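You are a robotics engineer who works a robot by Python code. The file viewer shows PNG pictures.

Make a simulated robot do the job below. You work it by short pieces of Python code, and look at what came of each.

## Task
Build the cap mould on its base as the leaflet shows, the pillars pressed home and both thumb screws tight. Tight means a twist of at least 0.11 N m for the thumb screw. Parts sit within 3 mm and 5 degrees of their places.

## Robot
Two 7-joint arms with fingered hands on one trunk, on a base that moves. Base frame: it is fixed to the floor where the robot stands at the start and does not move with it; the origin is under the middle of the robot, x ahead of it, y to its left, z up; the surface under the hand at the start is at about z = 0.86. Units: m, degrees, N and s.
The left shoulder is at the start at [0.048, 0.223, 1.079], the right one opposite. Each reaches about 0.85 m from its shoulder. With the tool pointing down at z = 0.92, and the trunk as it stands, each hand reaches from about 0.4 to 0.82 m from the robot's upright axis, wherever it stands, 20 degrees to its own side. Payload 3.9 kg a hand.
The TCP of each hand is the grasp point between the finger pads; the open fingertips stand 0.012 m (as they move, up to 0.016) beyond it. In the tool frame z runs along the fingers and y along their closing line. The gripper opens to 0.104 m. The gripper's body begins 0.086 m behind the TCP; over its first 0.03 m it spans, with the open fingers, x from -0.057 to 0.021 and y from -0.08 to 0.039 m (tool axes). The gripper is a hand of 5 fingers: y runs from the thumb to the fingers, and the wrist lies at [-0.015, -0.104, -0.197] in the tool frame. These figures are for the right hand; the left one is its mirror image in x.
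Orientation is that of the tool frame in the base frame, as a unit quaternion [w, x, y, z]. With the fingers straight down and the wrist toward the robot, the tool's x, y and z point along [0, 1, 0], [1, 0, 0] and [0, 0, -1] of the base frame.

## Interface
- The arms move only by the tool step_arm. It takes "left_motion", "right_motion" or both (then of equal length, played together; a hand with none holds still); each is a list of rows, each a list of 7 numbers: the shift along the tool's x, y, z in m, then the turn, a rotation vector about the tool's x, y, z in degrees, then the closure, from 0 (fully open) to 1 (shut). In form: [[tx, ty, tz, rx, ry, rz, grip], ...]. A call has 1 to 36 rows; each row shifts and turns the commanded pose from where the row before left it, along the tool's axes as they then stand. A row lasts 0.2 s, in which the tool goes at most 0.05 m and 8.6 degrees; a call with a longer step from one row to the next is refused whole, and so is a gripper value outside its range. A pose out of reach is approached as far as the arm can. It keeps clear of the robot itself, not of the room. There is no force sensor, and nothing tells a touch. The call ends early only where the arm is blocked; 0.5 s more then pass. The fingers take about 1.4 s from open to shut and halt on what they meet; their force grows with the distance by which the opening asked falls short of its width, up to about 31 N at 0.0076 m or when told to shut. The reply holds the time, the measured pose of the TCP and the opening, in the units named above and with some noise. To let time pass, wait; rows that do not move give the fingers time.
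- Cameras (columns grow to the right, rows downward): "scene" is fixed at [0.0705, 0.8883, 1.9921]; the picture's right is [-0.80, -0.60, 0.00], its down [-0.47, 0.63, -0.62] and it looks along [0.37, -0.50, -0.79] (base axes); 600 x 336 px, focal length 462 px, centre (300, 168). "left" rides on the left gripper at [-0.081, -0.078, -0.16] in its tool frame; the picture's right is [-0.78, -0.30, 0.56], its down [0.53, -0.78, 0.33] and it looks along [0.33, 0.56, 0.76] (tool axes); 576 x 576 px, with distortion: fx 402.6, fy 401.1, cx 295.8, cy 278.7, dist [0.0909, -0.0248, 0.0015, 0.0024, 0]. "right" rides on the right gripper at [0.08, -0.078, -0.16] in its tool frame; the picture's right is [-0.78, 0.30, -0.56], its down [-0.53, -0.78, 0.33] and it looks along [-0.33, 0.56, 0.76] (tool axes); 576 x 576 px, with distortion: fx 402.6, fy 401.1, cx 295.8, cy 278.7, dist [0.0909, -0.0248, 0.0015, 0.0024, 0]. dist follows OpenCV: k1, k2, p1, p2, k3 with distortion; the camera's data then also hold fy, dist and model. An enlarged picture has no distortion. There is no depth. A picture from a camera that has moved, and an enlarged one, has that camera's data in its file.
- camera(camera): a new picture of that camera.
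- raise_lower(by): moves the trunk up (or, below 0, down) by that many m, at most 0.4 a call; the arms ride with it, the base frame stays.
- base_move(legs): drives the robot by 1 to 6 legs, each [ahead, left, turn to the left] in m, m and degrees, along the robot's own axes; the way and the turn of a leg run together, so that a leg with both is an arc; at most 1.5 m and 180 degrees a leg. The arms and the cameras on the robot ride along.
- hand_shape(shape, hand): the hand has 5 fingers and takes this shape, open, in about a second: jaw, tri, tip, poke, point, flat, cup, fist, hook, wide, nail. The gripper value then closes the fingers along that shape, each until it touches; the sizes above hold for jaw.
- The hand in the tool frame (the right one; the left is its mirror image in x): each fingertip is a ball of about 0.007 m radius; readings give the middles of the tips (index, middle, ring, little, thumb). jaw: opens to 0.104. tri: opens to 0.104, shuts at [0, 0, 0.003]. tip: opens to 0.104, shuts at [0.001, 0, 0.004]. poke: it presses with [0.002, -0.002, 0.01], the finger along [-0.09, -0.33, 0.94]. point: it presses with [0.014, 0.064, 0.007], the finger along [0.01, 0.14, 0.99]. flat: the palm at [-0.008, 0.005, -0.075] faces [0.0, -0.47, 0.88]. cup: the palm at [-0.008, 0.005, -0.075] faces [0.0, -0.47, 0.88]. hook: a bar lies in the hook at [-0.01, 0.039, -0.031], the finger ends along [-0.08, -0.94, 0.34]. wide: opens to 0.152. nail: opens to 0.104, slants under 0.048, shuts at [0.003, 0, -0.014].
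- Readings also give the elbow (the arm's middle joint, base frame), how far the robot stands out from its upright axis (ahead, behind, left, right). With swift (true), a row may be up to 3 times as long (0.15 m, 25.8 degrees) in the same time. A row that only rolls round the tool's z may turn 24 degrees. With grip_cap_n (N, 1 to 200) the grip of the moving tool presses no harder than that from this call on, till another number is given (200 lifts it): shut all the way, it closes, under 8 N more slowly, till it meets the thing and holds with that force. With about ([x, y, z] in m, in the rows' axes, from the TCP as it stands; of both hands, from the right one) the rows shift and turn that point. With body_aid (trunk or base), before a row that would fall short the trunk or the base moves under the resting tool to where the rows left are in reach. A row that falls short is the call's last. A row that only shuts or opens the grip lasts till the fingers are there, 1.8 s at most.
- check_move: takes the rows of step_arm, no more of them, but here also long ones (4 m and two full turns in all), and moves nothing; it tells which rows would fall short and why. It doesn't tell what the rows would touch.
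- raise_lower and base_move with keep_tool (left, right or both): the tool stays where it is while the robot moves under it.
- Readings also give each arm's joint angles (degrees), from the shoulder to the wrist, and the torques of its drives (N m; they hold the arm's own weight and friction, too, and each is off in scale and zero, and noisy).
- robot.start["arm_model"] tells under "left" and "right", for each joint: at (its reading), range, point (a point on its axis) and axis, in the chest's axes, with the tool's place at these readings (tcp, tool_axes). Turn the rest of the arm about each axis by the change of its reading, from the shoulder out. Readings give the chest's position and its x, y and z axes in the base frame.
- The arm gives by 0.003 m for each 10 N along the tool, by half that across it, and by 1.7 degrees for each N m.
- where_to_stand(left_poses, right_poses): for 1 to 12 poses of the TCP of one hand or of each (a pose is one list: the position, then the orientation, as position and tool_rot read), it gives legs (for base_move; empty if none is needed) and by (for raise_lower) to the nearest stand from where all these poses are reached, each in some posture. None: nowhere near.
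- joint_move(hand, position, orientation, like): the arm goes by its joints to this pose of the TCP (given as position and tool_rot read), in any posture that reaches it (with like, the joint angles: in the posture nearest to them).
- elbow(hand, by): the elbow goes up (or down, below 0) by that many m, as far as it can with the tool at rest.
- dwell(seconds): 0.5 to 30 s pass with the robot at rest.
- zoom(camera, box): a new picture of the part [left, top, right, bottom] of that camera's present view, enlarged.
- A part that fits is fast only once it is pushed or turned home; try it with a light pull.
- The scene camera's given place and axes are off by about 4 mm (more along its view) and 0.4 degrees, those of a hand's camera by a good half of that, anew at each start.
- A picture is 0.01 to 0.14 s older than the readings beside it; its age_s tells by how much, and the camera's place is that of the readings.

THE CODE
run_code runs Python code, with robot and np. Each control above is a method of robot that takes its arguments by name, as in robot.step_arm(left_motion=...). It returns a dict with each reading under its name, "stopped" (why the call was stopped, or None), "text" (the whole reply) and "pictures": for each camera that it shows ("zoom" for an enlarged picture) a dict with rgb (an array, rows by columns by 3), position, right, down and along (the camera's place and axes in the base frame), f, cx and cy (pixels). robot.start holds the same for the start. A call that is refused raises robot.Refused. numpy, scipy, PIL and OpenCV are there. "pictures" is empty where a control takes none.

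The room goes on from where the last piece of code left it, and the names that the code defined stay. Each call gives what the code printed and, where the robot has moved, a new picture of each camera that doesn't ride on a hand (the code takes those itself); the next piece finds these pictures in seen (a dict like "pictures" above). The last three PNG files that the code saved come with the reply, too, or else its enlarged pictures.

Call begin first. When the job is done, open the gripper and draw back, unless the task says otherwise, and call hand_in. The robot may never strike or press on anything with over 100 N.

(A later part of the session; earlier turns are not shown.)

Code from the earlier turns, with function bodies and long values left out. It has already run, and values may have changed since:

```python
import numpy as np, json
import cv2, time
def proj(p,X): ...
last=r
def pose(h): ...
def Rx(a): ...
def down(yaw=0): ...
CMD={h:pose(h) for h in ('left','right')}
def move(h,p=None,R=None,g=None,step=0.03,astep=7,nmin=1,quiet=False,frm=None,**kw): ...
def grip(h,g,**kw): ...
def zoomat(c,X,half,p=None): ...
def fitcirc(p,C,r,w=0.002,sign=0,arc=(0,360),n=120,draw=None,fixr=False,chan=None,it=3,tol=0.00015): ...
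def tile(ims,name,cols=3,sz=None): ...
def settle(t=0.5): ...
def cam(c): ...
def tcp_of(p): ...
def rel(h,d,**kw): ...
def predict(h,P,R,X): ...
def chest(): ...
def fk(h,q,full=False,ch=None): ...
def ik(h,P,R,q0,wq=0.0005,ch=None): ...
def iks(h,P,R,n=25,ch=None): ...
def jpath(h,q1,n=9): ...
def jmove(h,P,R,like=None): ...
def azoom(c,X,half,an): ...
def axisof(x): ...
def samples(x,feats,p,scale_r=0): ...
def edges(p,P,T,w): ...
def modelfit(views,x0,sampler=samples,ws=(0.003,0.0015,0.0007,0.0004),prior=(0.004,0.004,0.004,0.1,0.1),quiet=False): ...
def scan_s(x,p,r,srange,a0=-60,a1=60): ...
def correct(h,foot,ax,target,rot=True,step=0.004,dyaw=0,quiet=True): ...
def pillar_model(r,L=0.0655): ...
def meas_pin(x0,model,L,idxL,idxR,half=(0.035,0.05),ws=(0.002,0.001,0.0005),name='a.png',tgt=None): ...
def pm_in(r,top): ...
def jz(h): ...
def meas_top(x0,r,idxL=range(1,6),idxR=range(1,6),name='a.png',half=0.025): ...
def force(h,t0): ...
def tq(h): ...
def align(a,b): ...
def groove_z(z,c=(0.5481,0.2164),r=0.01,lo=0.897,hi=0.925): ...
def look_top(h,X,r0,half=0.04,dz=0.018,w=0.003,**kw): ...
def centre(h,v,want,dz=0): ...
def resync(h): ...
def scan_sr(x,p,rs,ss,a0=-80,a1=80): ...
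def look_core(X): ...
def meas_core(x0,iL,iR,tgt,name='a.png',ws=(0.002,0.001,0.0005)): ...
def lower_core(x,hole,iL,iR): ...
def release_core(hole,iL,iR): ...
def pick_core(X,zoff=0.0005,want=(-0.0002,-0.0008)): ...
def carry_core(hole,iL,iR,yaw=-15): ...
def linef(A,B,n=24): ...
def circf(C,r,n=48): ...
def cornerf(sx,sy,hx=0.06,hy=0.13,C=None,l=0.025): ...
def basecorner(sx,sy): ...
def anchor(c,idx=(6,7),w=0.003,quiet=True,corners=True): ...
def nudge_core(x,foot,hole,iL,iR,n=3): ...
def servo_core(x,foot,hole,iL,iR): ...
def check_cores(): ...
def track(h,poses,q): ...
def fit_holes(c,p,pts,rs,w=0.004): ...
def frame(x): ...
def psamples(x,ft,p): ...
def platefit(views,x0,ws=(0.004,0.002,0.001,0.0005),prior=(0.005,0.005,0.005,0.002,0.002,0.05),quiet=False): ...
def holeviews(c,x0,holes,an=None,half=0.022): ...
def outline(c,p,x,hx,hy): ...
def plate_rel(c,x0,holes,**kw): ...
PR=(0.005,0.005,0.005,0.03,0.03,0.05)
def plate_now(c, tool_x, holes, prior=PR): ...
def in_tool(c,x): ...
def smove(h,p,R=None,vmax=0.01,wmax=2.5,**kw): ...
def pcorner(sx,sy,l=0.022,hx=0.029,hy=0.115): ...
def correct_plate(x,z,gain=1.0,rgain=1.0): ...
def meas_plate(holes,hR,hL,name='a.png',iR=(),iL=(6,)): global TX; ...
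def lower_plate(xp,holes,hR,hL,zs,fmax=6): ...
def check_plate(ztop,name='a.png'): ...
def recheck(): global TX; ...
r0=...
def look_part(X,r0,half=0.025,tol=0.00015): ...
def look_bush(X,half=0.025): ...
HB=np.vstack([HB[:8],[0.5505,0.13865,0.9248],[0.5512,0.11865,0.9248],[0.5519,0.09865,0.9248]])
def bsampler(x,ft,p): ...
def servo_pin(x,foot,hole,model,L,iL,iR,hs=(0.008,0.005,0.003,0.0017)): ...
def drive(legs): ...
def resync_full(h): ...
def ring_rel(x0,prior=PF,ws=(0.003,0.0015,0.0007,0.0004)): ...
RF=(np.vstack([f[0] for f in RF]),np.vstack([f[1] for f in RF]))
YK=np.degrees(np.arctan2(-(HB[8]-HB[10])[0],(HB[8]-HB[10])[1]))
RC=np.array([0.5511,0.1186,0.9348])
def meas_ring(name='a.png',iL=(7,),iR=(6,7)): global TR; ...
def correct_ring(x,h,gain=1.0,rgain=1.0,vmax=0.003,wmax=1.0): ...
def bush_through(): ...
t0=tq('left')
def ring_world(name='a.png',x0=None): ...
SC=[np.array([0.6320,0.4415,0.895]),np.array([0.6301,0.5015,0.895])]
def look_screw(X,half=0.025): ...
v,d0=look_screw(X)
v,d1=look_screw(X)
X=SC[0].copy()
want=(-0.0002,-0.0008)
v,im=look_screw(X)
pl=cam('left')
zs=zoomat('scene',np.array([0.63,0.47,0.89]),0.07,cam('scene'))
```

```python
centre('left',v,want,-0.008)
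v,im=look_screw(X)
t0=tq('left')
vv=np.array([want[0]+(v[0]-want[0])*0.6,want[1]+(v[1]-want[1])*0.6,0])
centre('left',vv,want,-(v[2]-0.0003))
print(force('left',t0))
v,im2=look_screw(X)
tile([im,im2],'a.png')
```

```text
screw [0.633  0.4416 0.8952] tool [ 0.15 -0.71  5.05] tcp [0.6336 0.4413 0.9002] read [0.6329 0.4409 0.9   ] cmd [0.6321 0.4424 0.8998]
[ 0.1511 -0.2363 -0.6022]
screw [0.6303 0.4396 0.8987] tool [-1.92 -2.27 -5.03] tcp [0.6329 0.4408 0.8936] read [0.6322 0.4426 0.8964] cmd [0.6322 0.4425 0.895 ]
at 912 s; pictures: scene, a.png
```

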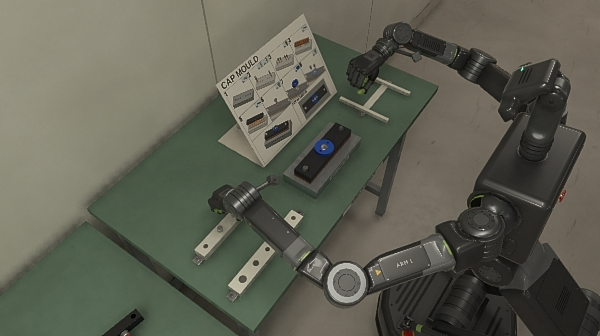

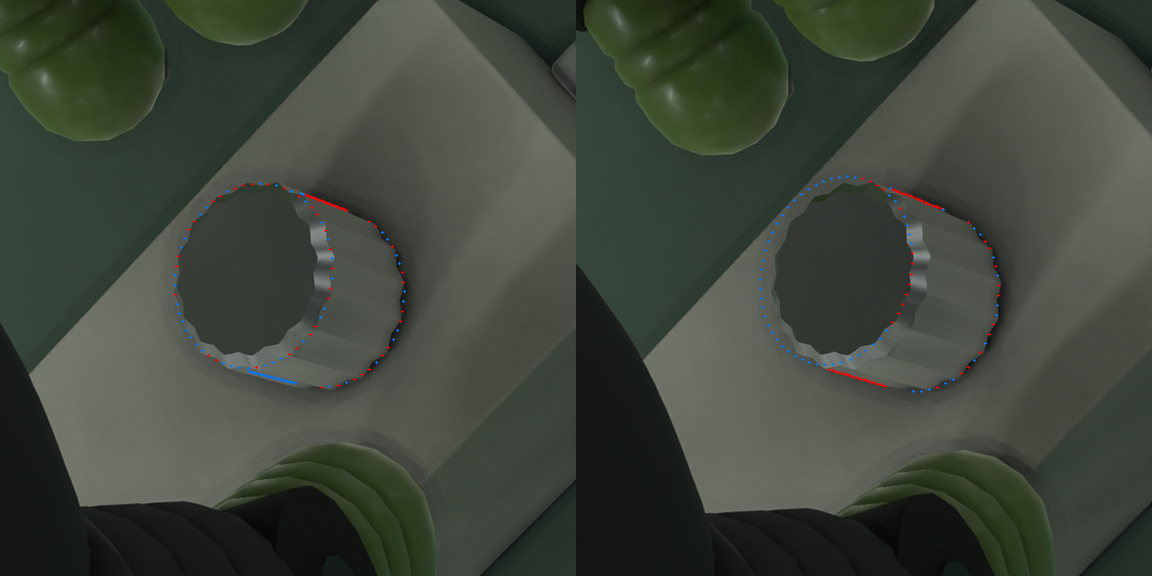

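```python
def look_held(v0,half=0.02,extra=[],prior=(0.001,0.001,0.0006,0.03,0.03),ws=(0.0012,0.0007,0.0004)):
    p=cam('left'); t,R=tcp_of(p); X=t+R@np.array(v0)
    z=zoomat('left',X-[0,0,0.007],half,p); t,R=tcp_of(z); X=t+R@np.array(v0)
    x,ims=modelfit([(z,[('circ',0,0.0078,0,360),('circ',-0.013,0.0078,-75,75),('sil',-0.011,-0.003,0.0079)]+extra)],np.r_[X,0,0],ws=ws,prior=prior,quiet=True); v=R.T@(x[:3]-t)
    print('screw',x[:3],'tool',(v*1000).round(2),'tilt',np.degrees(x[3:]).round(2),'tcp',t); return v,x,ims[0]
v,x,im=look_held([0,-0.0007,0.0003])
grip('left',1.0,grip_cap_n=6)
settle(0.5)
v2,x,im2=look_held(v)
tile([im,im2],'a.png')
```

```text
screw [0.63   0.4394 0.8973] tool [-2.1  -2.53 -3.66] tilt [-2.2  -1.13] tcp [0.6329 0.4408 0.8936]
grip 1.0 gap 0.0143 [[-0.0079, 0.0148, 0.0029], [0.0094, 0.0079, 0.0033], [0.0255, -0.0068, -0.0598], [0.0356, -0.0073, -0.0664], [-0.0012, -0.0127, 0.002]]
screw [0.629  0.4427 0.8972] tool [-1.1  -2.55 -3.73] tilt [0.75 1.26] tcp [0.6317 0.4431 0.8935]
at 915 s; pictures: scene, a.png
```

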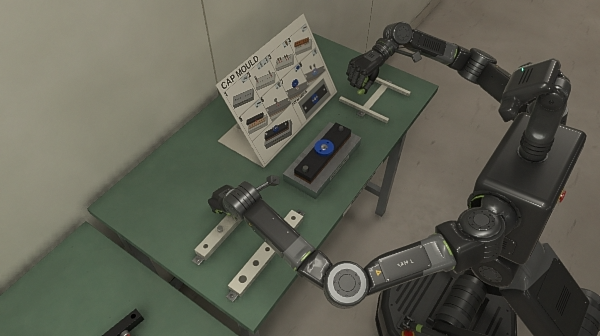

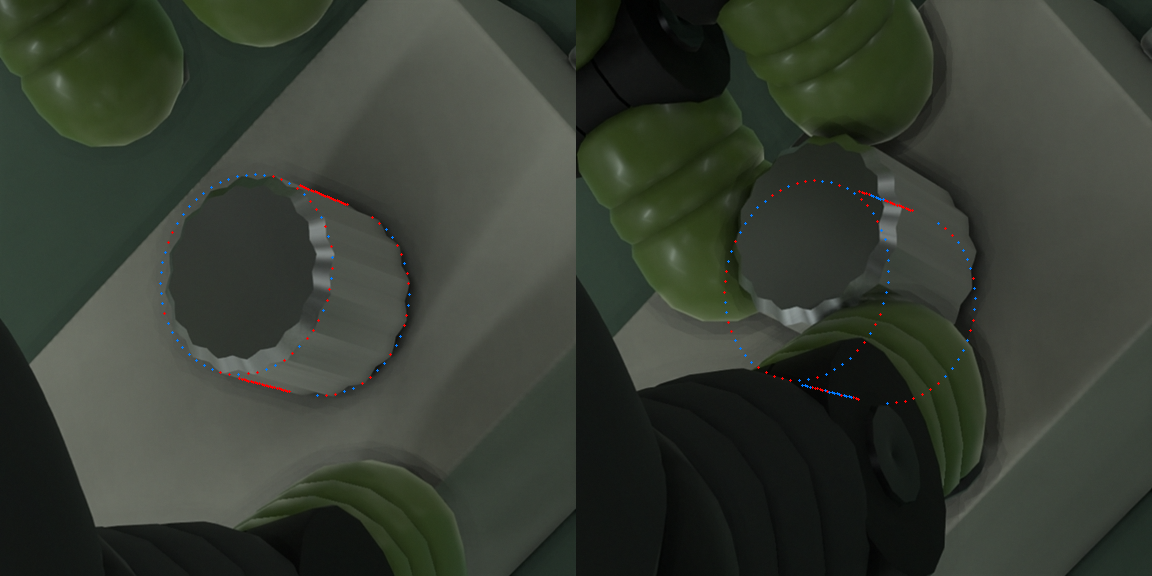

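```python
p=cam('left'); t,R=tcp_of(p)
z=zoomat('left',t+[0,0,-0.005],0.035,p); t,R=tcp_of(z)
d=np.array(z['rgb']).copy()
for tip in last['left_fingertips']:
    u,vv=proj(z,(t+R@np.array(tip))[None])[0]; cv2.circle(d,(int(u),int(vv)),4,(255,0,0),-1)
u,vv=proj(z,t[None])[0]; cv2.circle(d,(int(u),int(vv)),4,(0,0,255),-1)
pr=cam('right'); 
print(proj(pr,SC[0][None]))
tile([d,pr['rgb']],'a.png',sz=800)
print(force('left',t0), pose('left')[0], jz('left'))
```

```text
[[233.1604 184.155 ]]
[-3.0064  1.3549  0.5023] [0.6318 0.442  0.895 ] [0.632  0.4396 0.8987]
at 915 s; pictures: a.png
```

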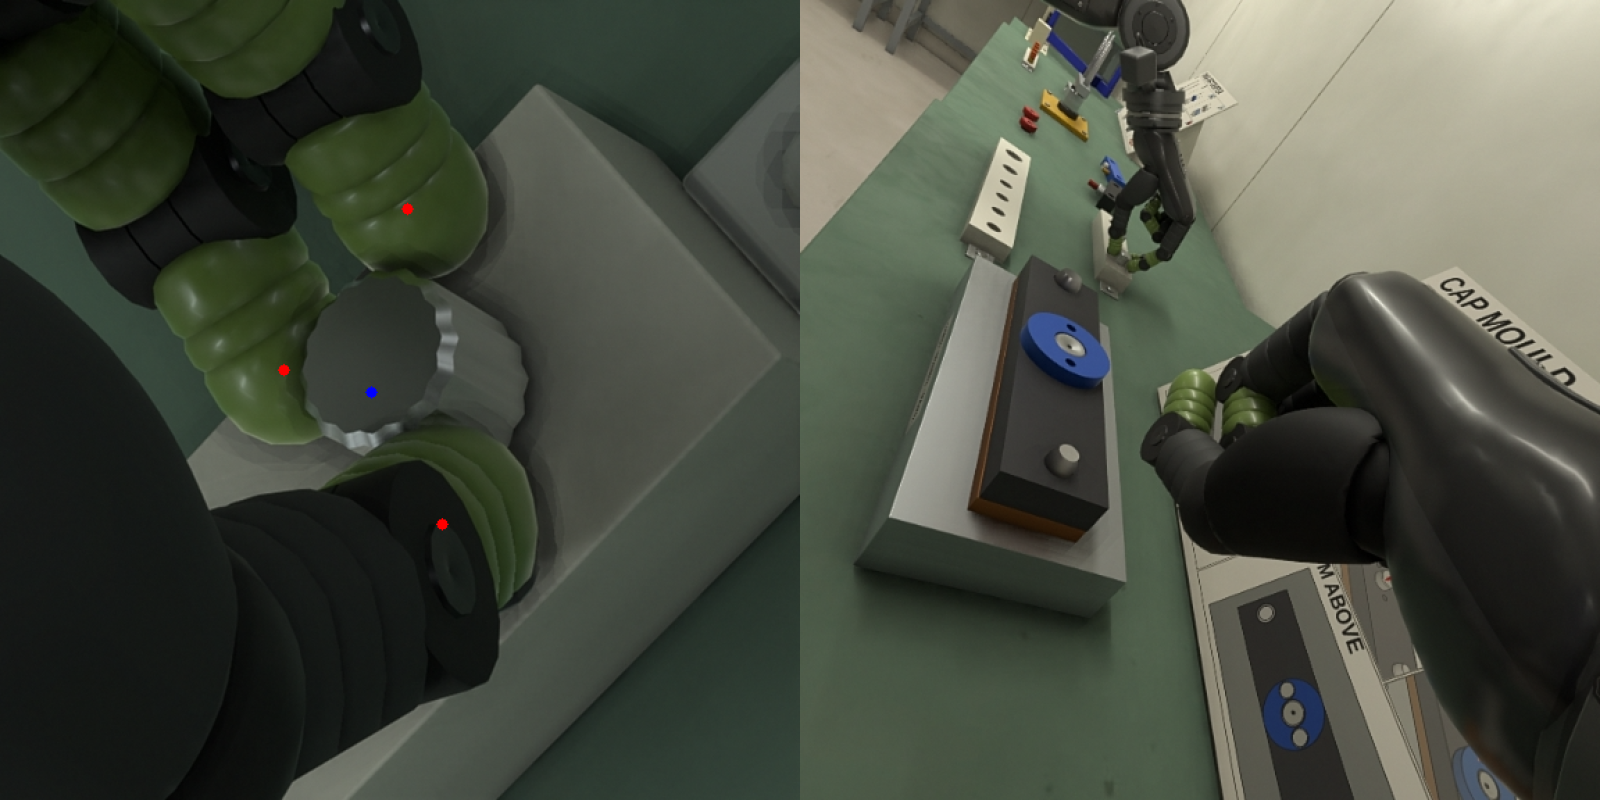

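```python
grip('left',0.72); settle(0.5)
p=cam('left'); t,R=tcp_of(p)
z=zoomat('left',t+[0,0,-0.005],0.02,p); t,R=tcp_of(z)
d=np.array(z['rgb']).copy()
for tip in last['left_fingertips']:
    u,vv=proj(z,(t+R@np.array(tip))[None])[0]; cv2.circle(d,(int(u),int(vv)),4,(255,0,0),-1)
u,vv=proj(z,t[None])[0]; cv2.circle(d,(int(u),int(vv)),4,(0,0,255),-1)
zr=zoomat('right',SC[0]-[0,0,0.005],0.04,cam('right'))
tile([d,zr['rgb']],'a.png',sz=800)
print(force('left',t0), pose('left')[0], t)
```

```text
grip 0.72 gap 0.0301 [[-0.0096, 0.0217, 0.0037], [0.0083, 0.0218, 0.0039], [0.0256, -0.0078, -0.0564], [0.0361, -0.0078, -0.0614], [0.0001, -0.023, 0.0032]]
[ 0.3655 -0.3158 -1.2278] [0.6318 0.4412 0.8958] [0.6336 0.4419 0.8949]
at 916 s; pictures: scene, a.png
```

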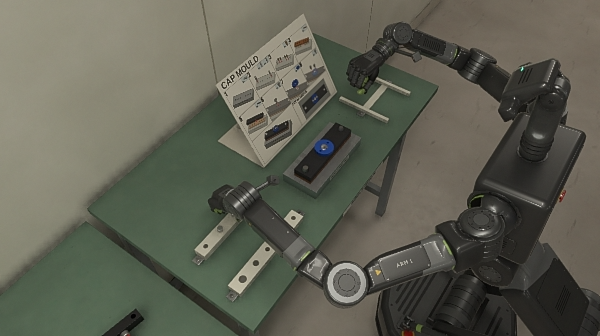

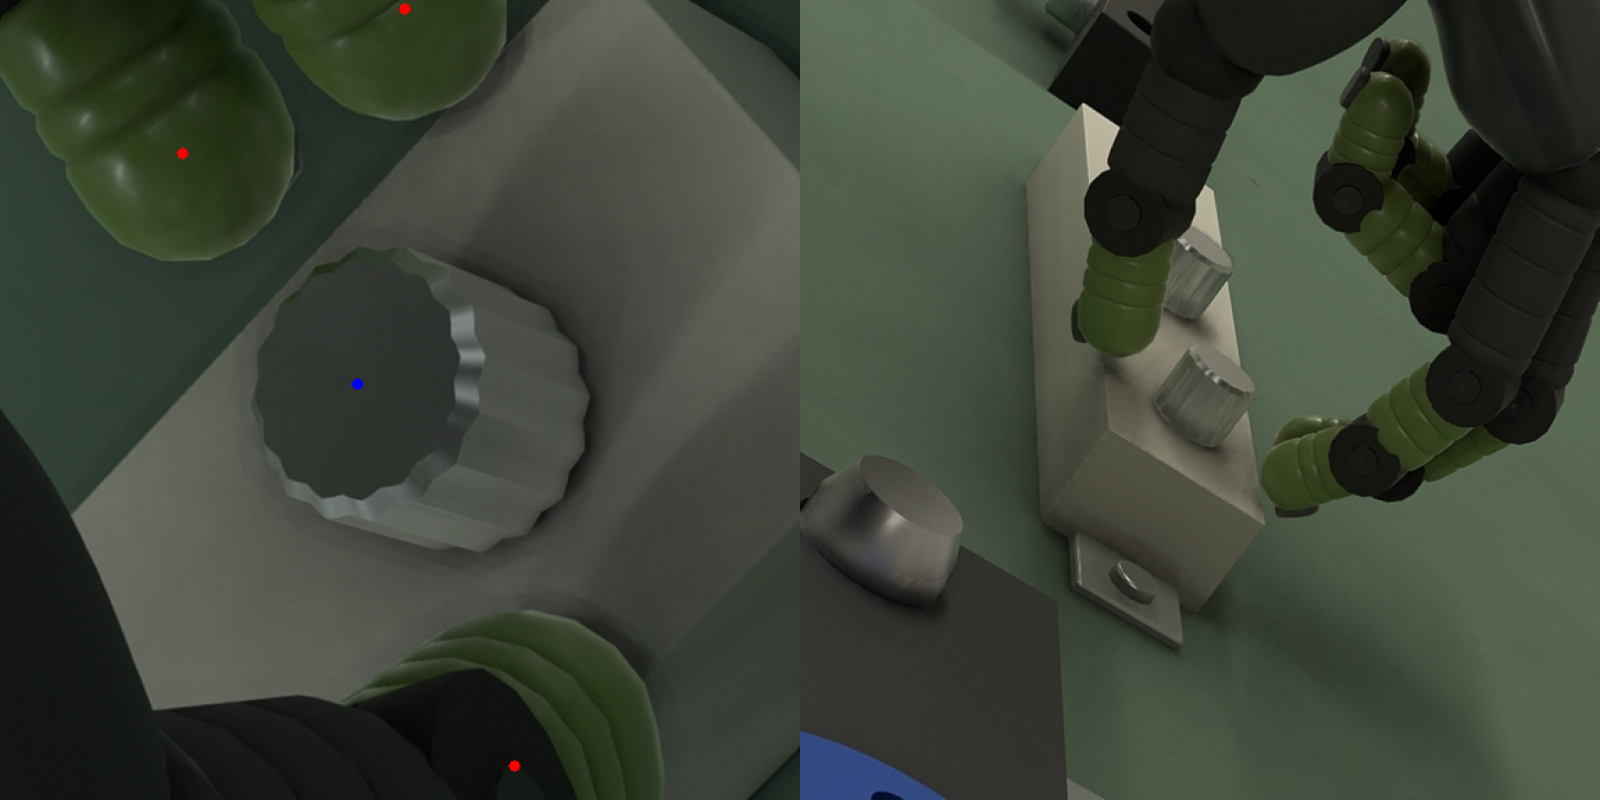

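```python
def snap(half=0.02,dz=-0.005):
    p=cam('left'); t,R=tcp_of(p)
    z=zoomat('left',t+[0,0,dz],half,p); t,R=tcp_of(z)
    d=np.array(z['rgb']).copy()
    for tip in last['left_fingertips']:
        u,vv=proj(z,(t+R@np.array(tip))[None])[0]; cv2.circle(d,(int(u),int(vv)),3,(255,0,0),-1)
    u,vv=proj(z,t[None])[0]; cv2.circle(d,(int(u),int(vv)),3,(0,0,255),-1)
    return d
def ccen():
    T=np.array(last['left_fingertips'])[[0,1,4],:2]*1000
    A=2*(T[1:]-T[0]); b=(T[1:]**2).sum(1)-(T[0]**2).sum(); c=np.linalg.solve(A,b); print('tips circle',c.round(2),np.linalg.norm(T[0]-c).round(2)); return c/1000
rel('left',CMD['left'][1]@np.array([0,-0.0013,0]),quiet=True); settle()
grip('left',0.86,grip_cap_n=12); settle(0.5); a=snap(); print(force('left',t0))
ra=zoomat('right',SC[0]-[0,0,0.005],0.03,cam('right'))['rgb']
tile([a,ra],'a.png',sz=700)
```

```text
grip 0.86 gap 0.0229 [[-0.0085, 0.017, 0.003], [0.0077, 0.0155, 0.0041], [0.0249, -0.0074, -0.0597], [0.0362, -0.008, -0.0652], [-0.0006, -0.0132, 0.0011]]
[-3.9812  0.2798  0.9352]
at 919 s; pictures: scene, a.png
```

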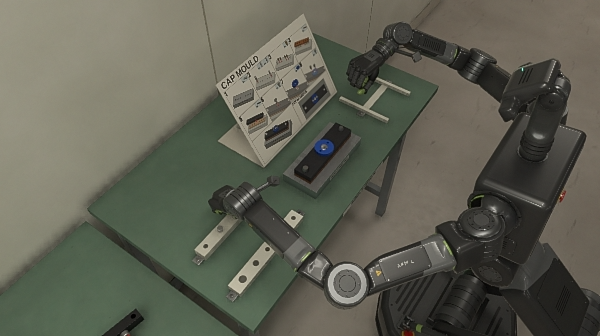

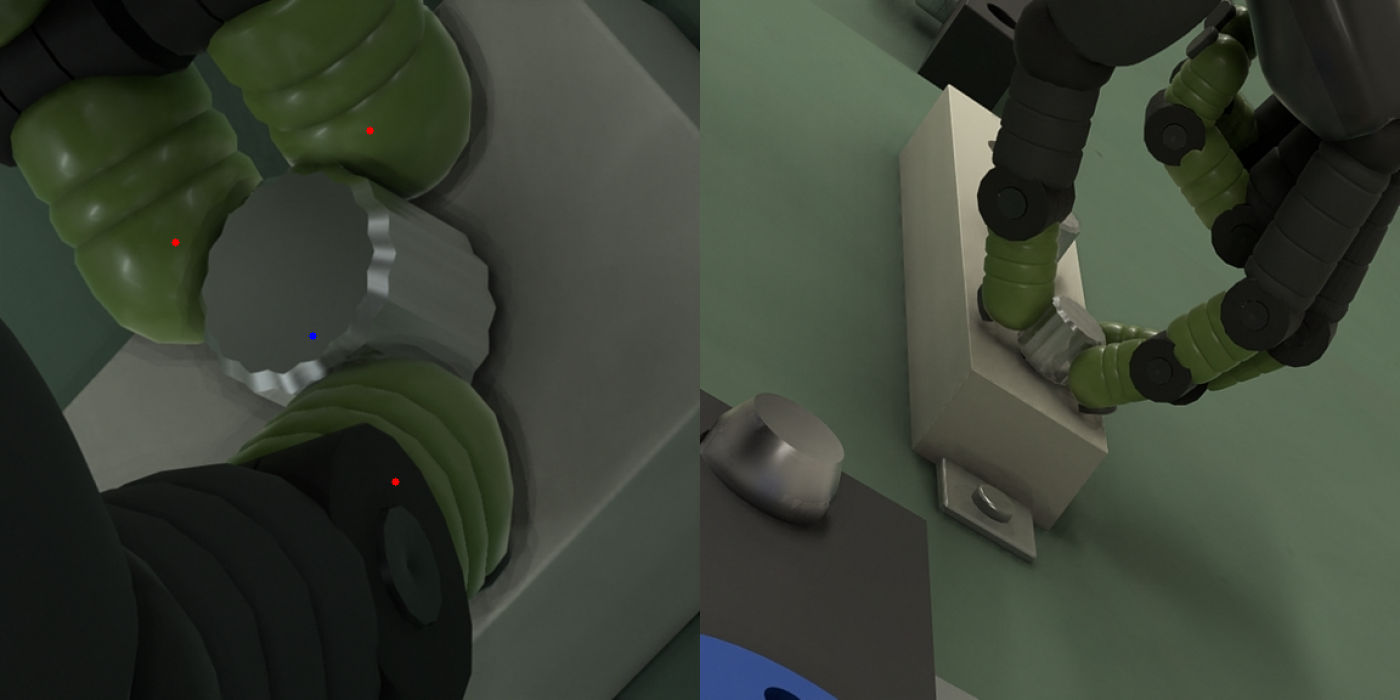

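```python
grip('left',0.72); settle(0.3)
rel('left',np.array([0,0,0.002])+CMD['left'][1]@np.array([0,0.0005,0]),quiet=True); settle()
t0=tq('left')
r0=zoomat('right',SC[0]-[0,0,0.005],0.03,cam('right'))['rgb']
grip('left',0.84,grip_cap_n=12); settle(0.5); a=snap(); print(force('left',t0))
ra=zoomat('right',SC[0]-[0,0,0.005],0.03,cam('right'))['rgb']
tile([r0,a,ra],'a.png',sz=600)
```

```text
grip 0.72 gap 0.0306 [[-0.0078, 0.0235, 0.0044], [0.009, 0.0217, 0.0037], [0.025, -0.0074, -0.056], [0.0358, -0.0079, -0.0623], [0.0002, -0.022, 0.0033]]
Traceback (most recent call last):
  File "code139", line 1, in <module>
    grip('left',0.72); settle(0.3)
                       ~~~~~~^^^^^
  File "code12", line 5, in settle
    def settle(t=0.5): return upd(robot.dwell(seconds=t))
                                  ~~~~~~~~~~~^^^^^^^^^^^
Refused: 0.3 is not a number from 0.5 to 30
at 921 s; pictures: scene
```

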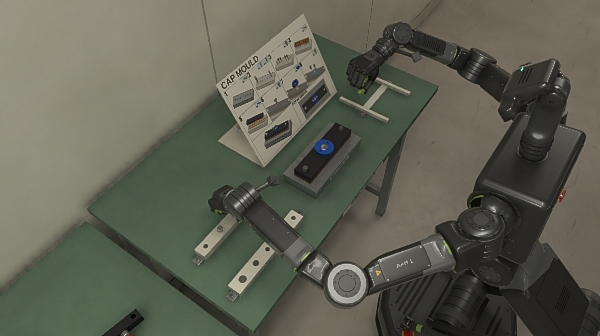

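```python
rel('left',np.array([0,0,0.002])+CMD['left'][1]@np.array([0,0.0005,0]),quiet=True); settle()
t0=tq('left')
r0=zoomat('right',SC[0]-[0,0,0.005],0.03,cam('right'))['rgb']
grip('left',0.84,grip_cap_n=12); settle(0.5); a=snap(); print(force('left',t0))
ra=zoomat('right',SC[0]-[0,0,0.005],0.03,cam('right'))['rgb']
tile([r0,a,ra],'a.png',sz=600)
```

```text
grip 0.84 gap 0.0161 [[-0.0088, 0.0151, 0.0042], [0.009, 0.015, 0.0035], [0.0247, -0.0075, -0.0555], [0.0355, -0.0084, -0.061], [0.0005, -0.0161, 0.003]]
[ 1.6719  0.2549 -0.6344]
at 924 s; pictures: scene, a.png
```

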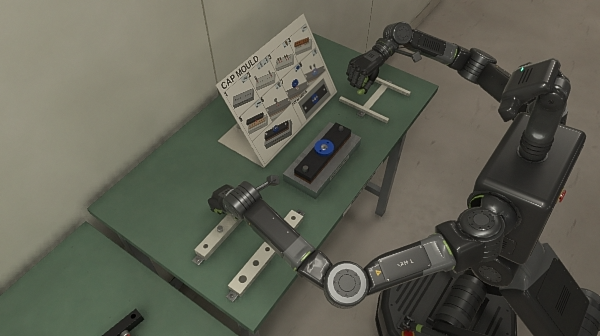

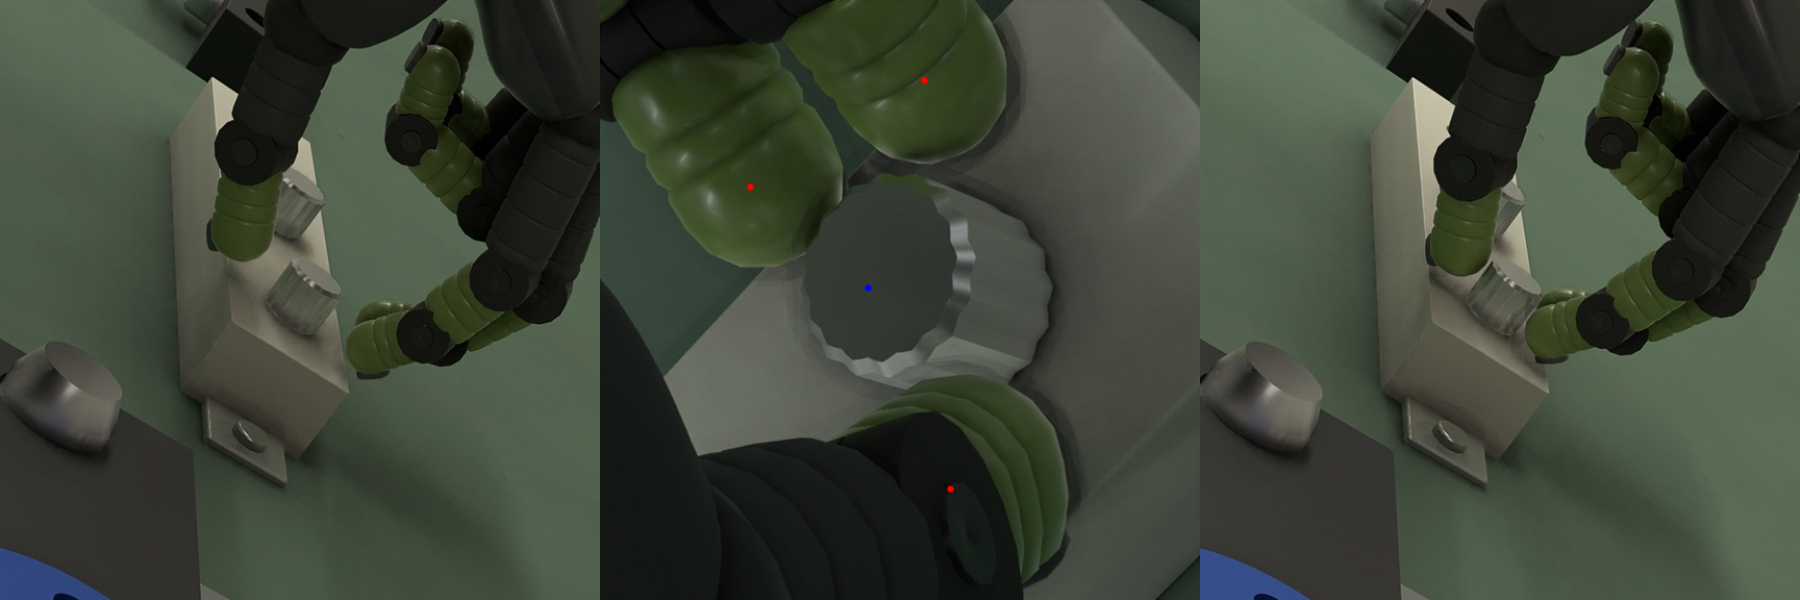

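```python
grip('left',0.93,grip_cap_n=10); settle(0.5); a=snap(); print(force('left',t0)); ccen()
ra=zoomat('right',SC[0]-[0,0,0.005],0.03,cam('right'))['rgb']
tile([a,ra],'a.png',sz=700)
```

```text
grip 0.93 gap 0.0101 [[-0.01, 0.0114, 0.0036], [0.0091, 0.0104, 0.0033], [0.0253, -0.0068, -0.0604], [0.0357, -0.0073, -0.066], [0.0003, -0.0112, 0.002]]
[-0.1377  0.342  -0.0895]
tips circle [-0.07  1.54] 12.75
at 926 s; pictures: scene, a.png
```

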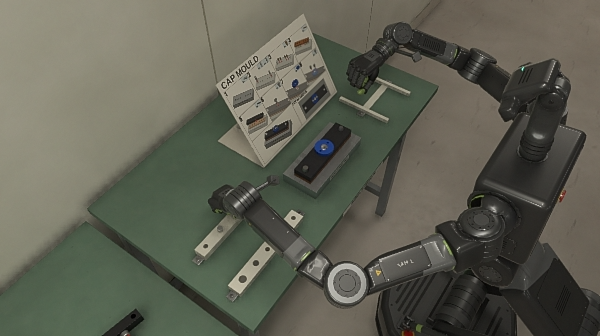

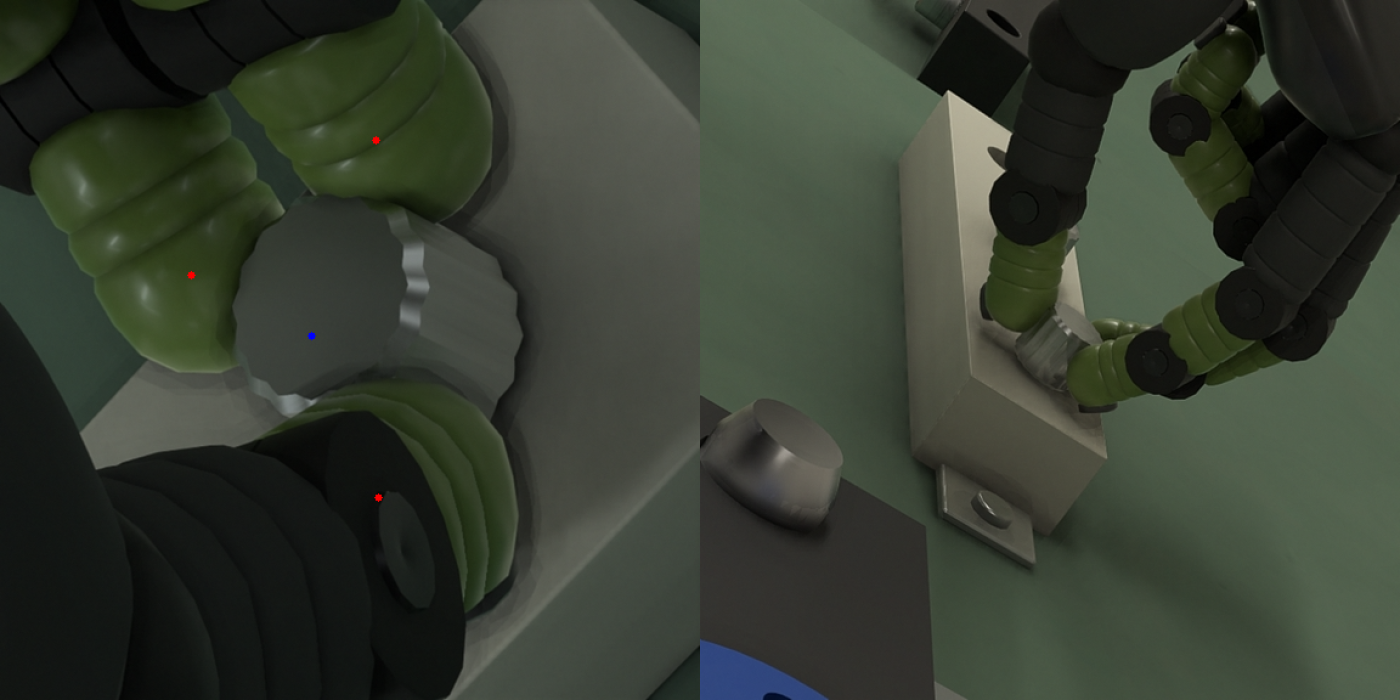

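```python
grip('left',0.83); settle()
t0=tq('left')
RT=Rx(-4.0)
print(Rx(-4.0))
p0=CMD['left'][0].copy()
smove('left',p0+[0,0,-0.0014]+down(-15)@np.array([0,-0.0005,0]),down(-15)@RT,vmax=0.002,wmax=1.5); settle()
print(force('left',t0),last['left_fingertips'])
r0=zoomat('right',SC[0]-[0,0,0.005],0.03,cam('right'))['rgb']
grip('left',0.92,grip_cap_n=10); settle(0.5); a=snap(); print(force('left',t0)); ccen()
ra=zoomat('right',SC[0]-[0,0,0.005],0.03,cam('right'))['rgb']
tile([r0,a,ra],'a.png',sz=600)
```

```text
grip 0.83 gap 0.017 [[-0.0091, 0.0153, 0.0042], [0.009, 0.0141, 0.0029], [0.0243, -0.0075, -0.0597], [0.0361, -0.0079, -0.0652], [-0.0002, -0.0158, 0.0025]]
[[ 1.     -0.      0.    ]
 [ 0.      0.9976  0.0698]
 [-0.     -0.0698  0.9976]]
[-0.5782 -0.1497  2.3309] [[-0.0091, 0.0153, 0.0042], [0.009, 0.0141, 0.0029], [0.0252, -0.0072, -0.0557], [0.0374, -0.0082, -0.0615], [0.0003, -0.0173, 0.003]]
grip 0.92 gap 0.013 [[-0.0081, 0.0119, 0.0036], [0.009, 0.0107, 0.0022], [0.0237, -0.0062, -0.0614], [0.0365, -0.007, -0.067], [-0.0002, -0.0109, 0.0024]]
[-2.5927  0.0771  0.8554]
tips circle [-0.48  1.7 ] 13.4
at 931 s; pictures: scene, a.png
```

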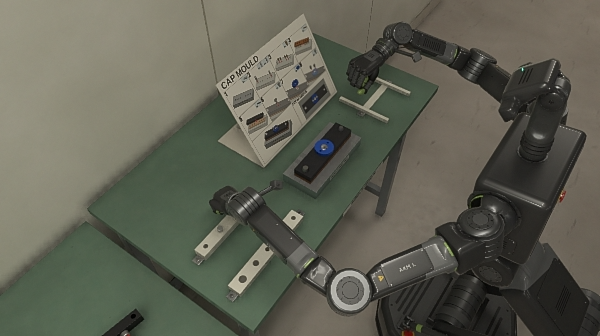

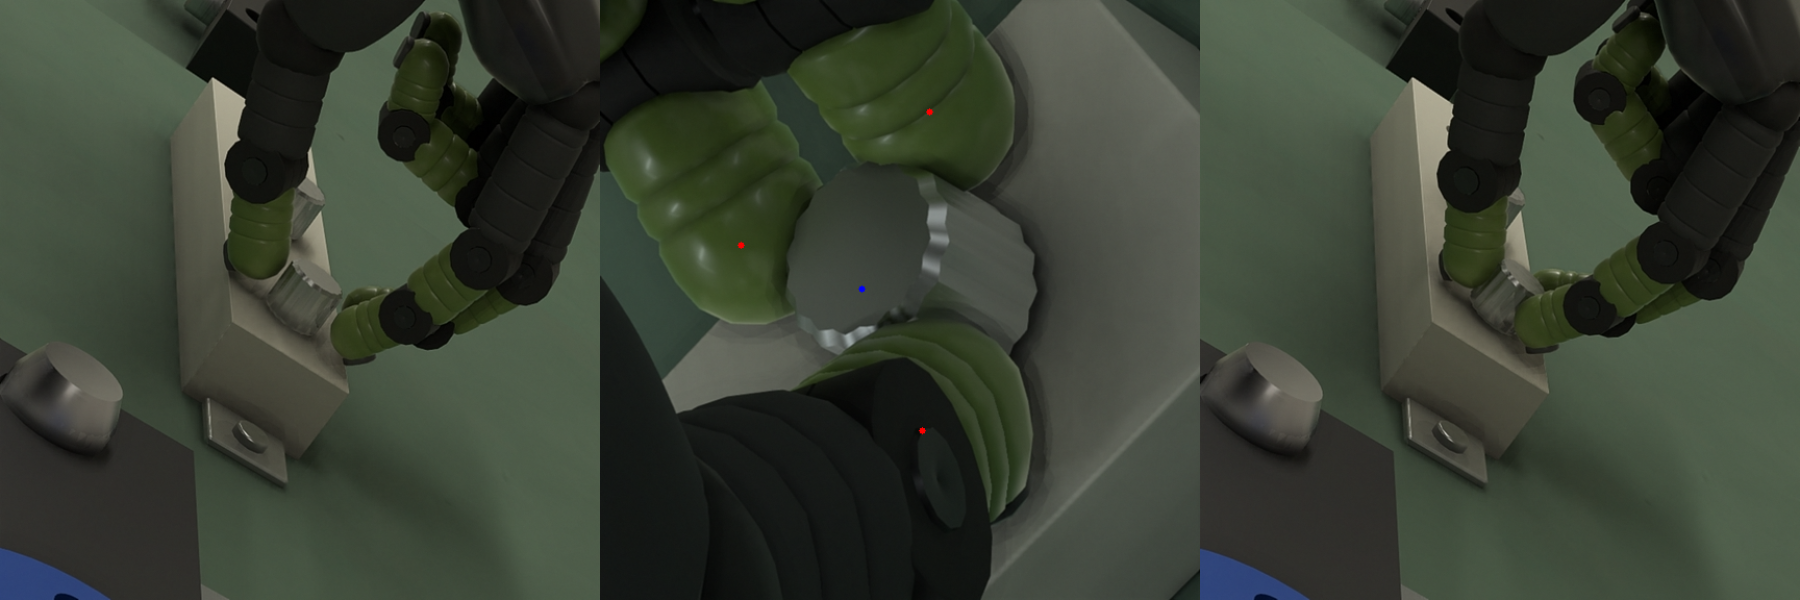

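```python
smove('left',CMD['left'][0]+[0,0,0.004],vmax=0.001); settle()
a=snap(); print(force('left',t0),last['left_finger_gap'],last['left_fingertips']); ccen()
ra=zoomat('right',SC[0]-[0,0,0.005],0.03,cam('right'))['rgb']
tile([a,ra],'a.png',sz=700)
```

```text
[-0.6335  0.1678 -0.216 ] 0.0113 [[-0.0088, 0.0122, 0.0042], [0.0084, 0.0122, 0.003], [0.0244, -0.0035, -0.0657], [0.0367, -0.0049, -0.0715], [-0.0002, -0.0102, 0.0016]]
tips circle [-0.2   2.65] 12.85
at 933 s; pictures: scene, a.png
```

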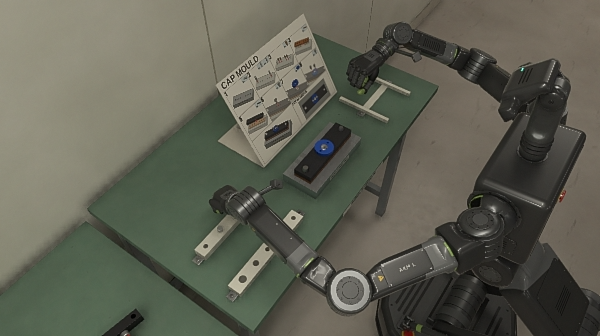

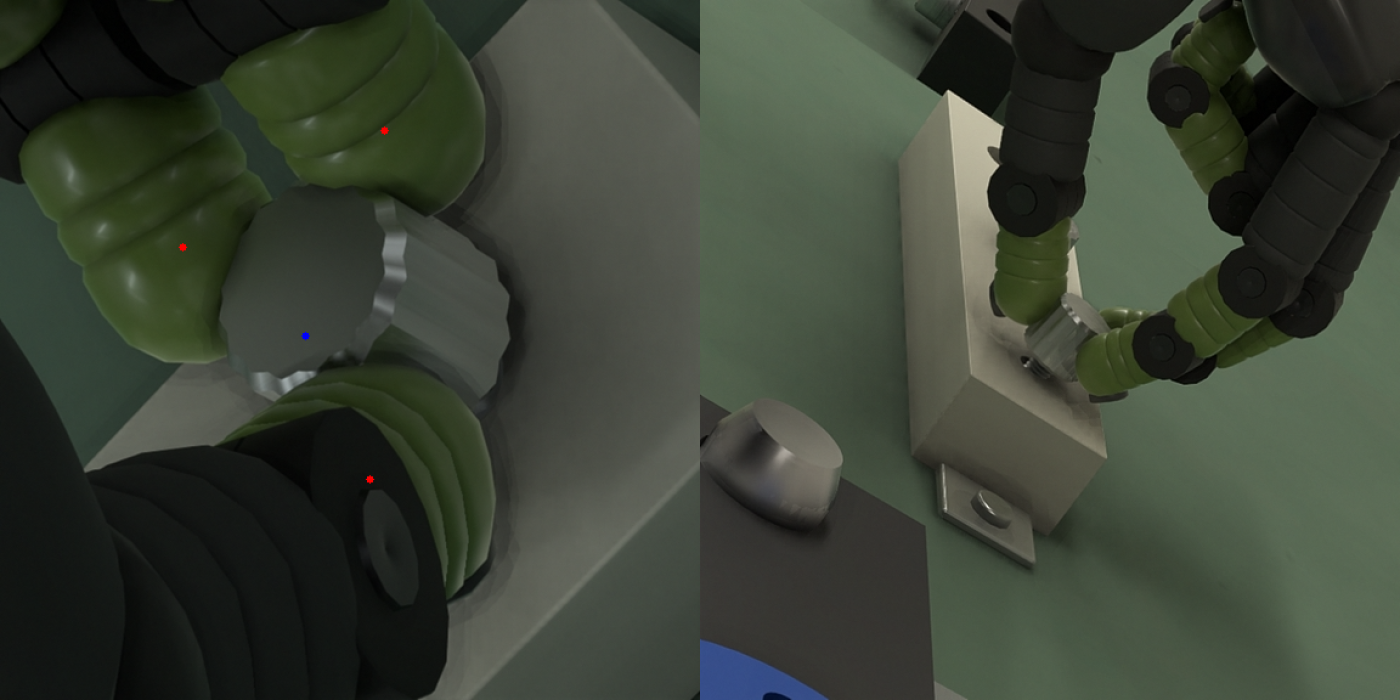

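```python
p0,R0=CMD['left']; c=p0+R0@np.array([0,0.002,0.004])
Rn=down(-15)@Rx(-11)
# turn about the shank top (hole mouth), so the shank is not levered
piv=p0+R0@np.array([0,0.0005,0.015])
smove('left',piv+Rn@R0.T@(p0-piv)+[0,0,0.003],Rn,vmax=0.001,wmax=1.2); settle()
print(force('left',t0),last['left_finger_gap']); ccen()
ra=zoomat('right',SC[0]-[0,0,0.0],0.03,cam('right'))['rgb']
smove('left',CMD['left'][0]+[0,0,0.008],vmax=0.0015); settle()
a=snap(); print(force('left',t0),last['left_finger_gap'],last['left_fingertips']); ccen()
rb=zoomat('right',SC[0]-[0,0,0.0],0.03,cam('right'))['rgb']
tile([ra,a,rb],'a.png',sz=600)
```

```text
[-0.5009 -1.0027 -0.4153] 0.0111
tips circle [-0.89  2.39] 12.6
[ 1.137  -0.5513  0.4784] 0.0118 [[-0.0082, 0.0129, 0.0039], [0.009, 0.0102, 0.0034], [0.0244, -0.0035, -0.0657], [0.0367, -0.0049, -0.0715], [-0.0007, -0.0111, 0.0023]]
tips circle [-1.11  1.94] 13.05
at 938 s; pictures: scene, a.png
```

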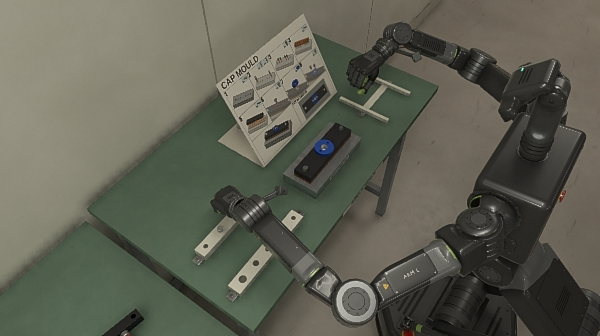

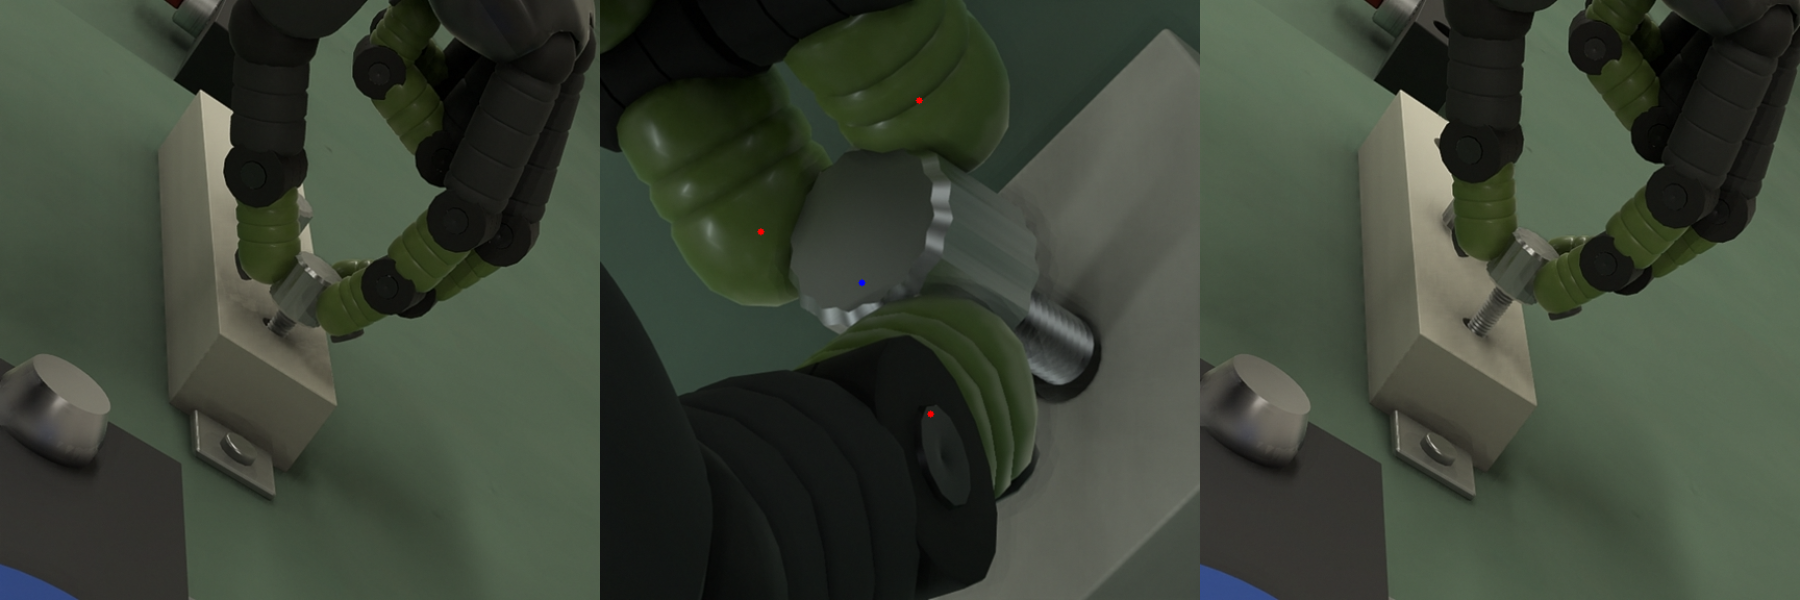

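```python
smove('left',CMD['left'][0]+[0,0,0.02],vmax=0.002); settle()
a=snap(0.03,-0.012); print(force('left',t0),last['left_finger_gap'],last['left_fingertips']); ccen()
rb=zoomat('right',CMD['left'][0]-[0,0,0.015],0.03,cam('right'))['rgb']
tile([a,rb],'a.png',sz=700); print(CMD['left'][0])
```

```text
[ 1.6176 -0.9114  0.4288] 0.0116 [[-0.0081, 0.0123, 0.0039], [0.009, 0.0102, 0.0034], [0.0244, -0.0035, -0.0657], [0.0367, -0.0049, -0.0715], [-0.0003, -0.0111, 0.0021]]
tips circle [-0.72  1.76] 12.87
[0.6292 0.4433 0.9303]
at 942 s; pictures: scene, a.png
```

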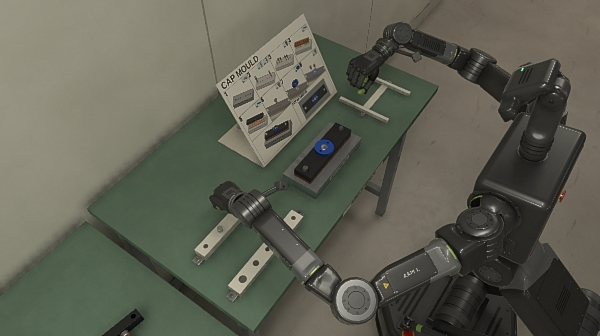

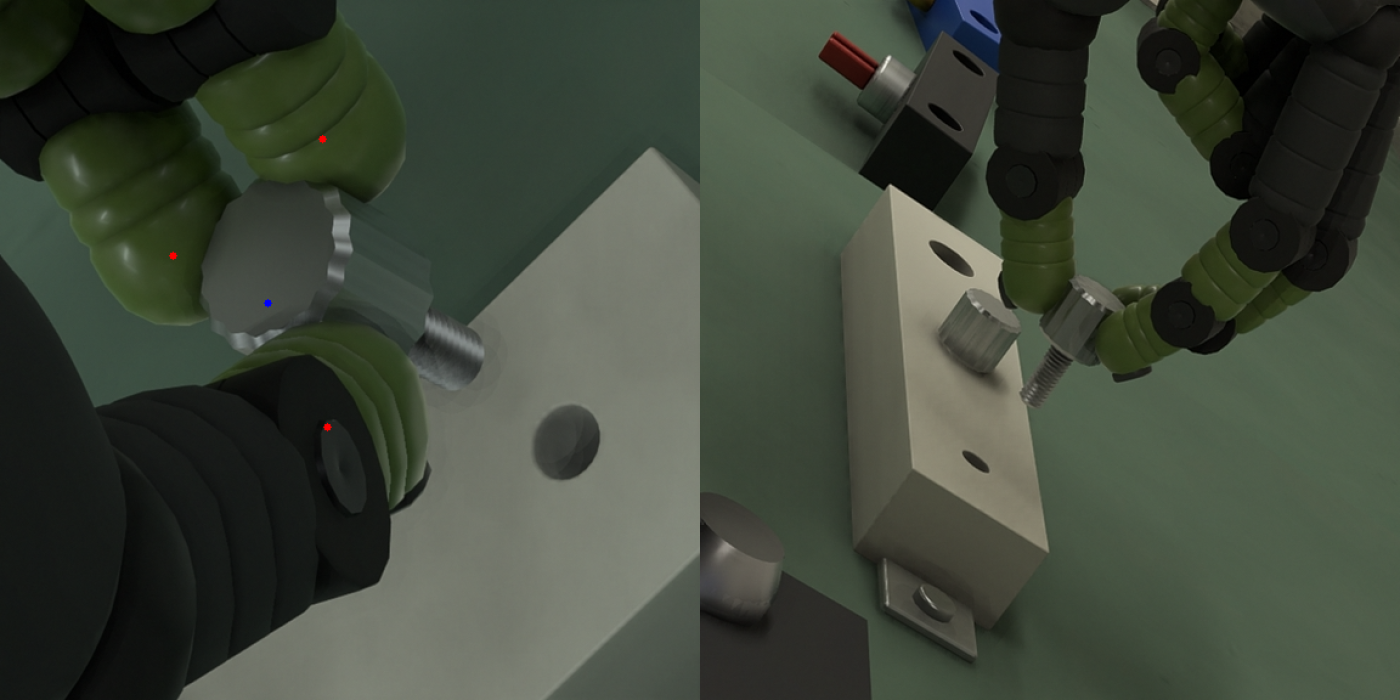

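```python
smove('left',np.r_[CMD['left'][0][:2],0.99],vmax=0.008)
H1=np.array([0.5503,0.13865,0.9348]); H2=np.array([0.5517,0.09865,0.9348])
smove('left',np.r_[H1[:2]+[-0.002,0],0.99],vmax=0.02); settle()
print(last['left_finger_gap']); ccen()
smove('left',np.r_[H1[:2]+[-0.002,0],0.978],vmax=0.004); settle()
a=snap(0.035,-0.02)
rb=zoomat('right',CMD['left'][0]-[0,0,0.02],0.035,cam('right'))['rgb']
tile([a,rb],'a.png',sz=700); print(CMD['left'][0],last['left_joint angles'])
```

```text
0.0115
tips circle [-0.72  1.76] 12.87
[0.5483 0.1386 0.978 ] [88.8, 45.7, -64.7, 114.7, 55.3, -79.0, 50.3]
at 954 s; pictures: scene, a.png
```

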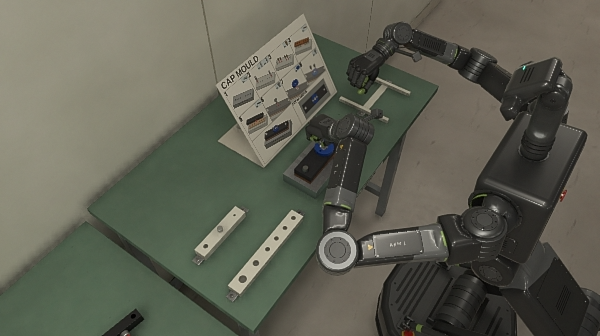

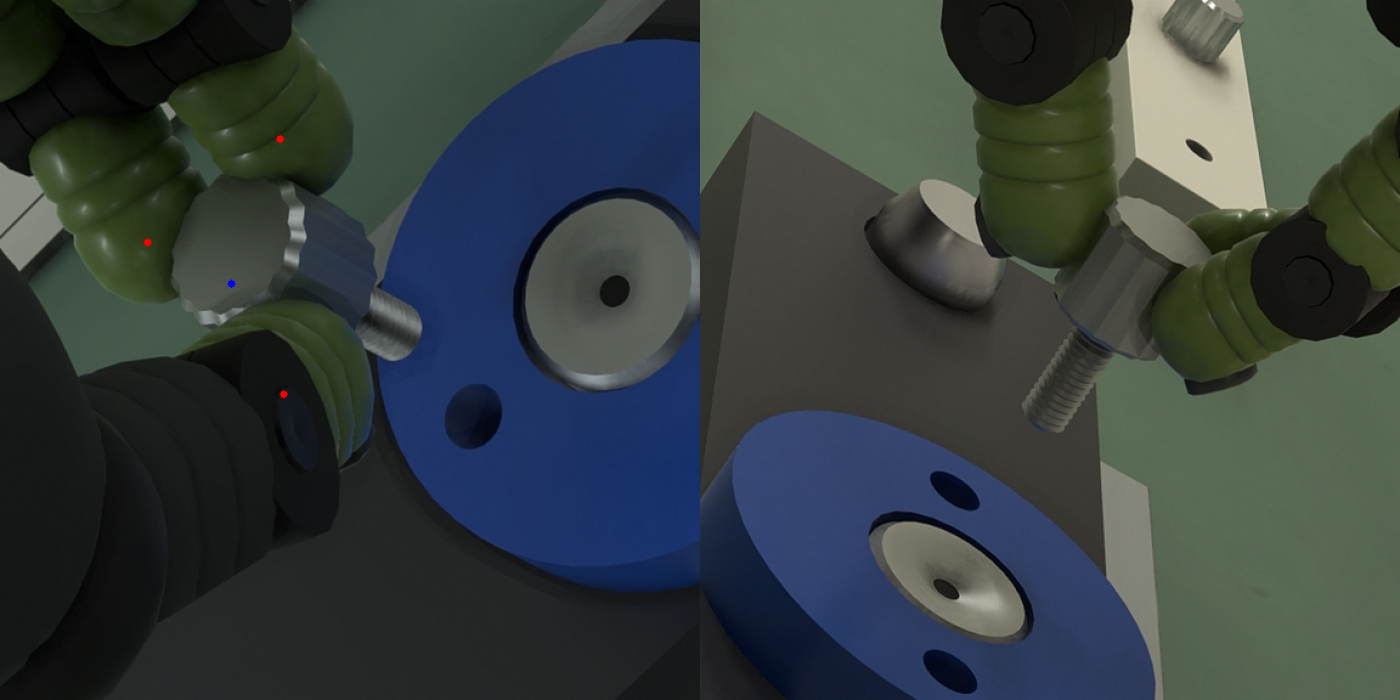

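```python
aL=anchor('left',[6,7],quiet=False); aR=anchor('right',[6,7],quiet=False)
mid=CMD['left'][0]-[0,0,0.02]
zL=azoom('left',mid,0.035,aL); zR=azoom('right',mid,0.035,aR)
for z in (zL,zR):
    for H in (H1,H2):
        try:
            C,r,inl=fitcirc(z,H,0.0035,0.0012,tol=0.0002); print(C,r,inl)
        except Exception as e: print(e)
print(np.array(zL['rgb']).shape)
tile([zL['rgb'],zR['rgb']],'a.png',sz=864)
```

```text
anchor left [6, 7] 2 lines [ 0.71 -0.79 -0.14] [0.02 0.03 0.01] res 0.2
anchor right [7] 7 lines [0.83 0.05 0.17] [ 0.04 -0.01  0.05] res 1.0
[0.5502 0.1387 0.9348] 0.0035473643932736345 1.0
[0.5517 0.0989 0.9348] 0.003135765603734996 0.6166666666666667
[0.5501 0.1387 0.9348] 0.0035393871235313372 1.0
[0.5513 0.0987 0.9348] 0.0035435143270044515 1.0
(576, 576, 3)
at 954 s; pictures: a.png
```

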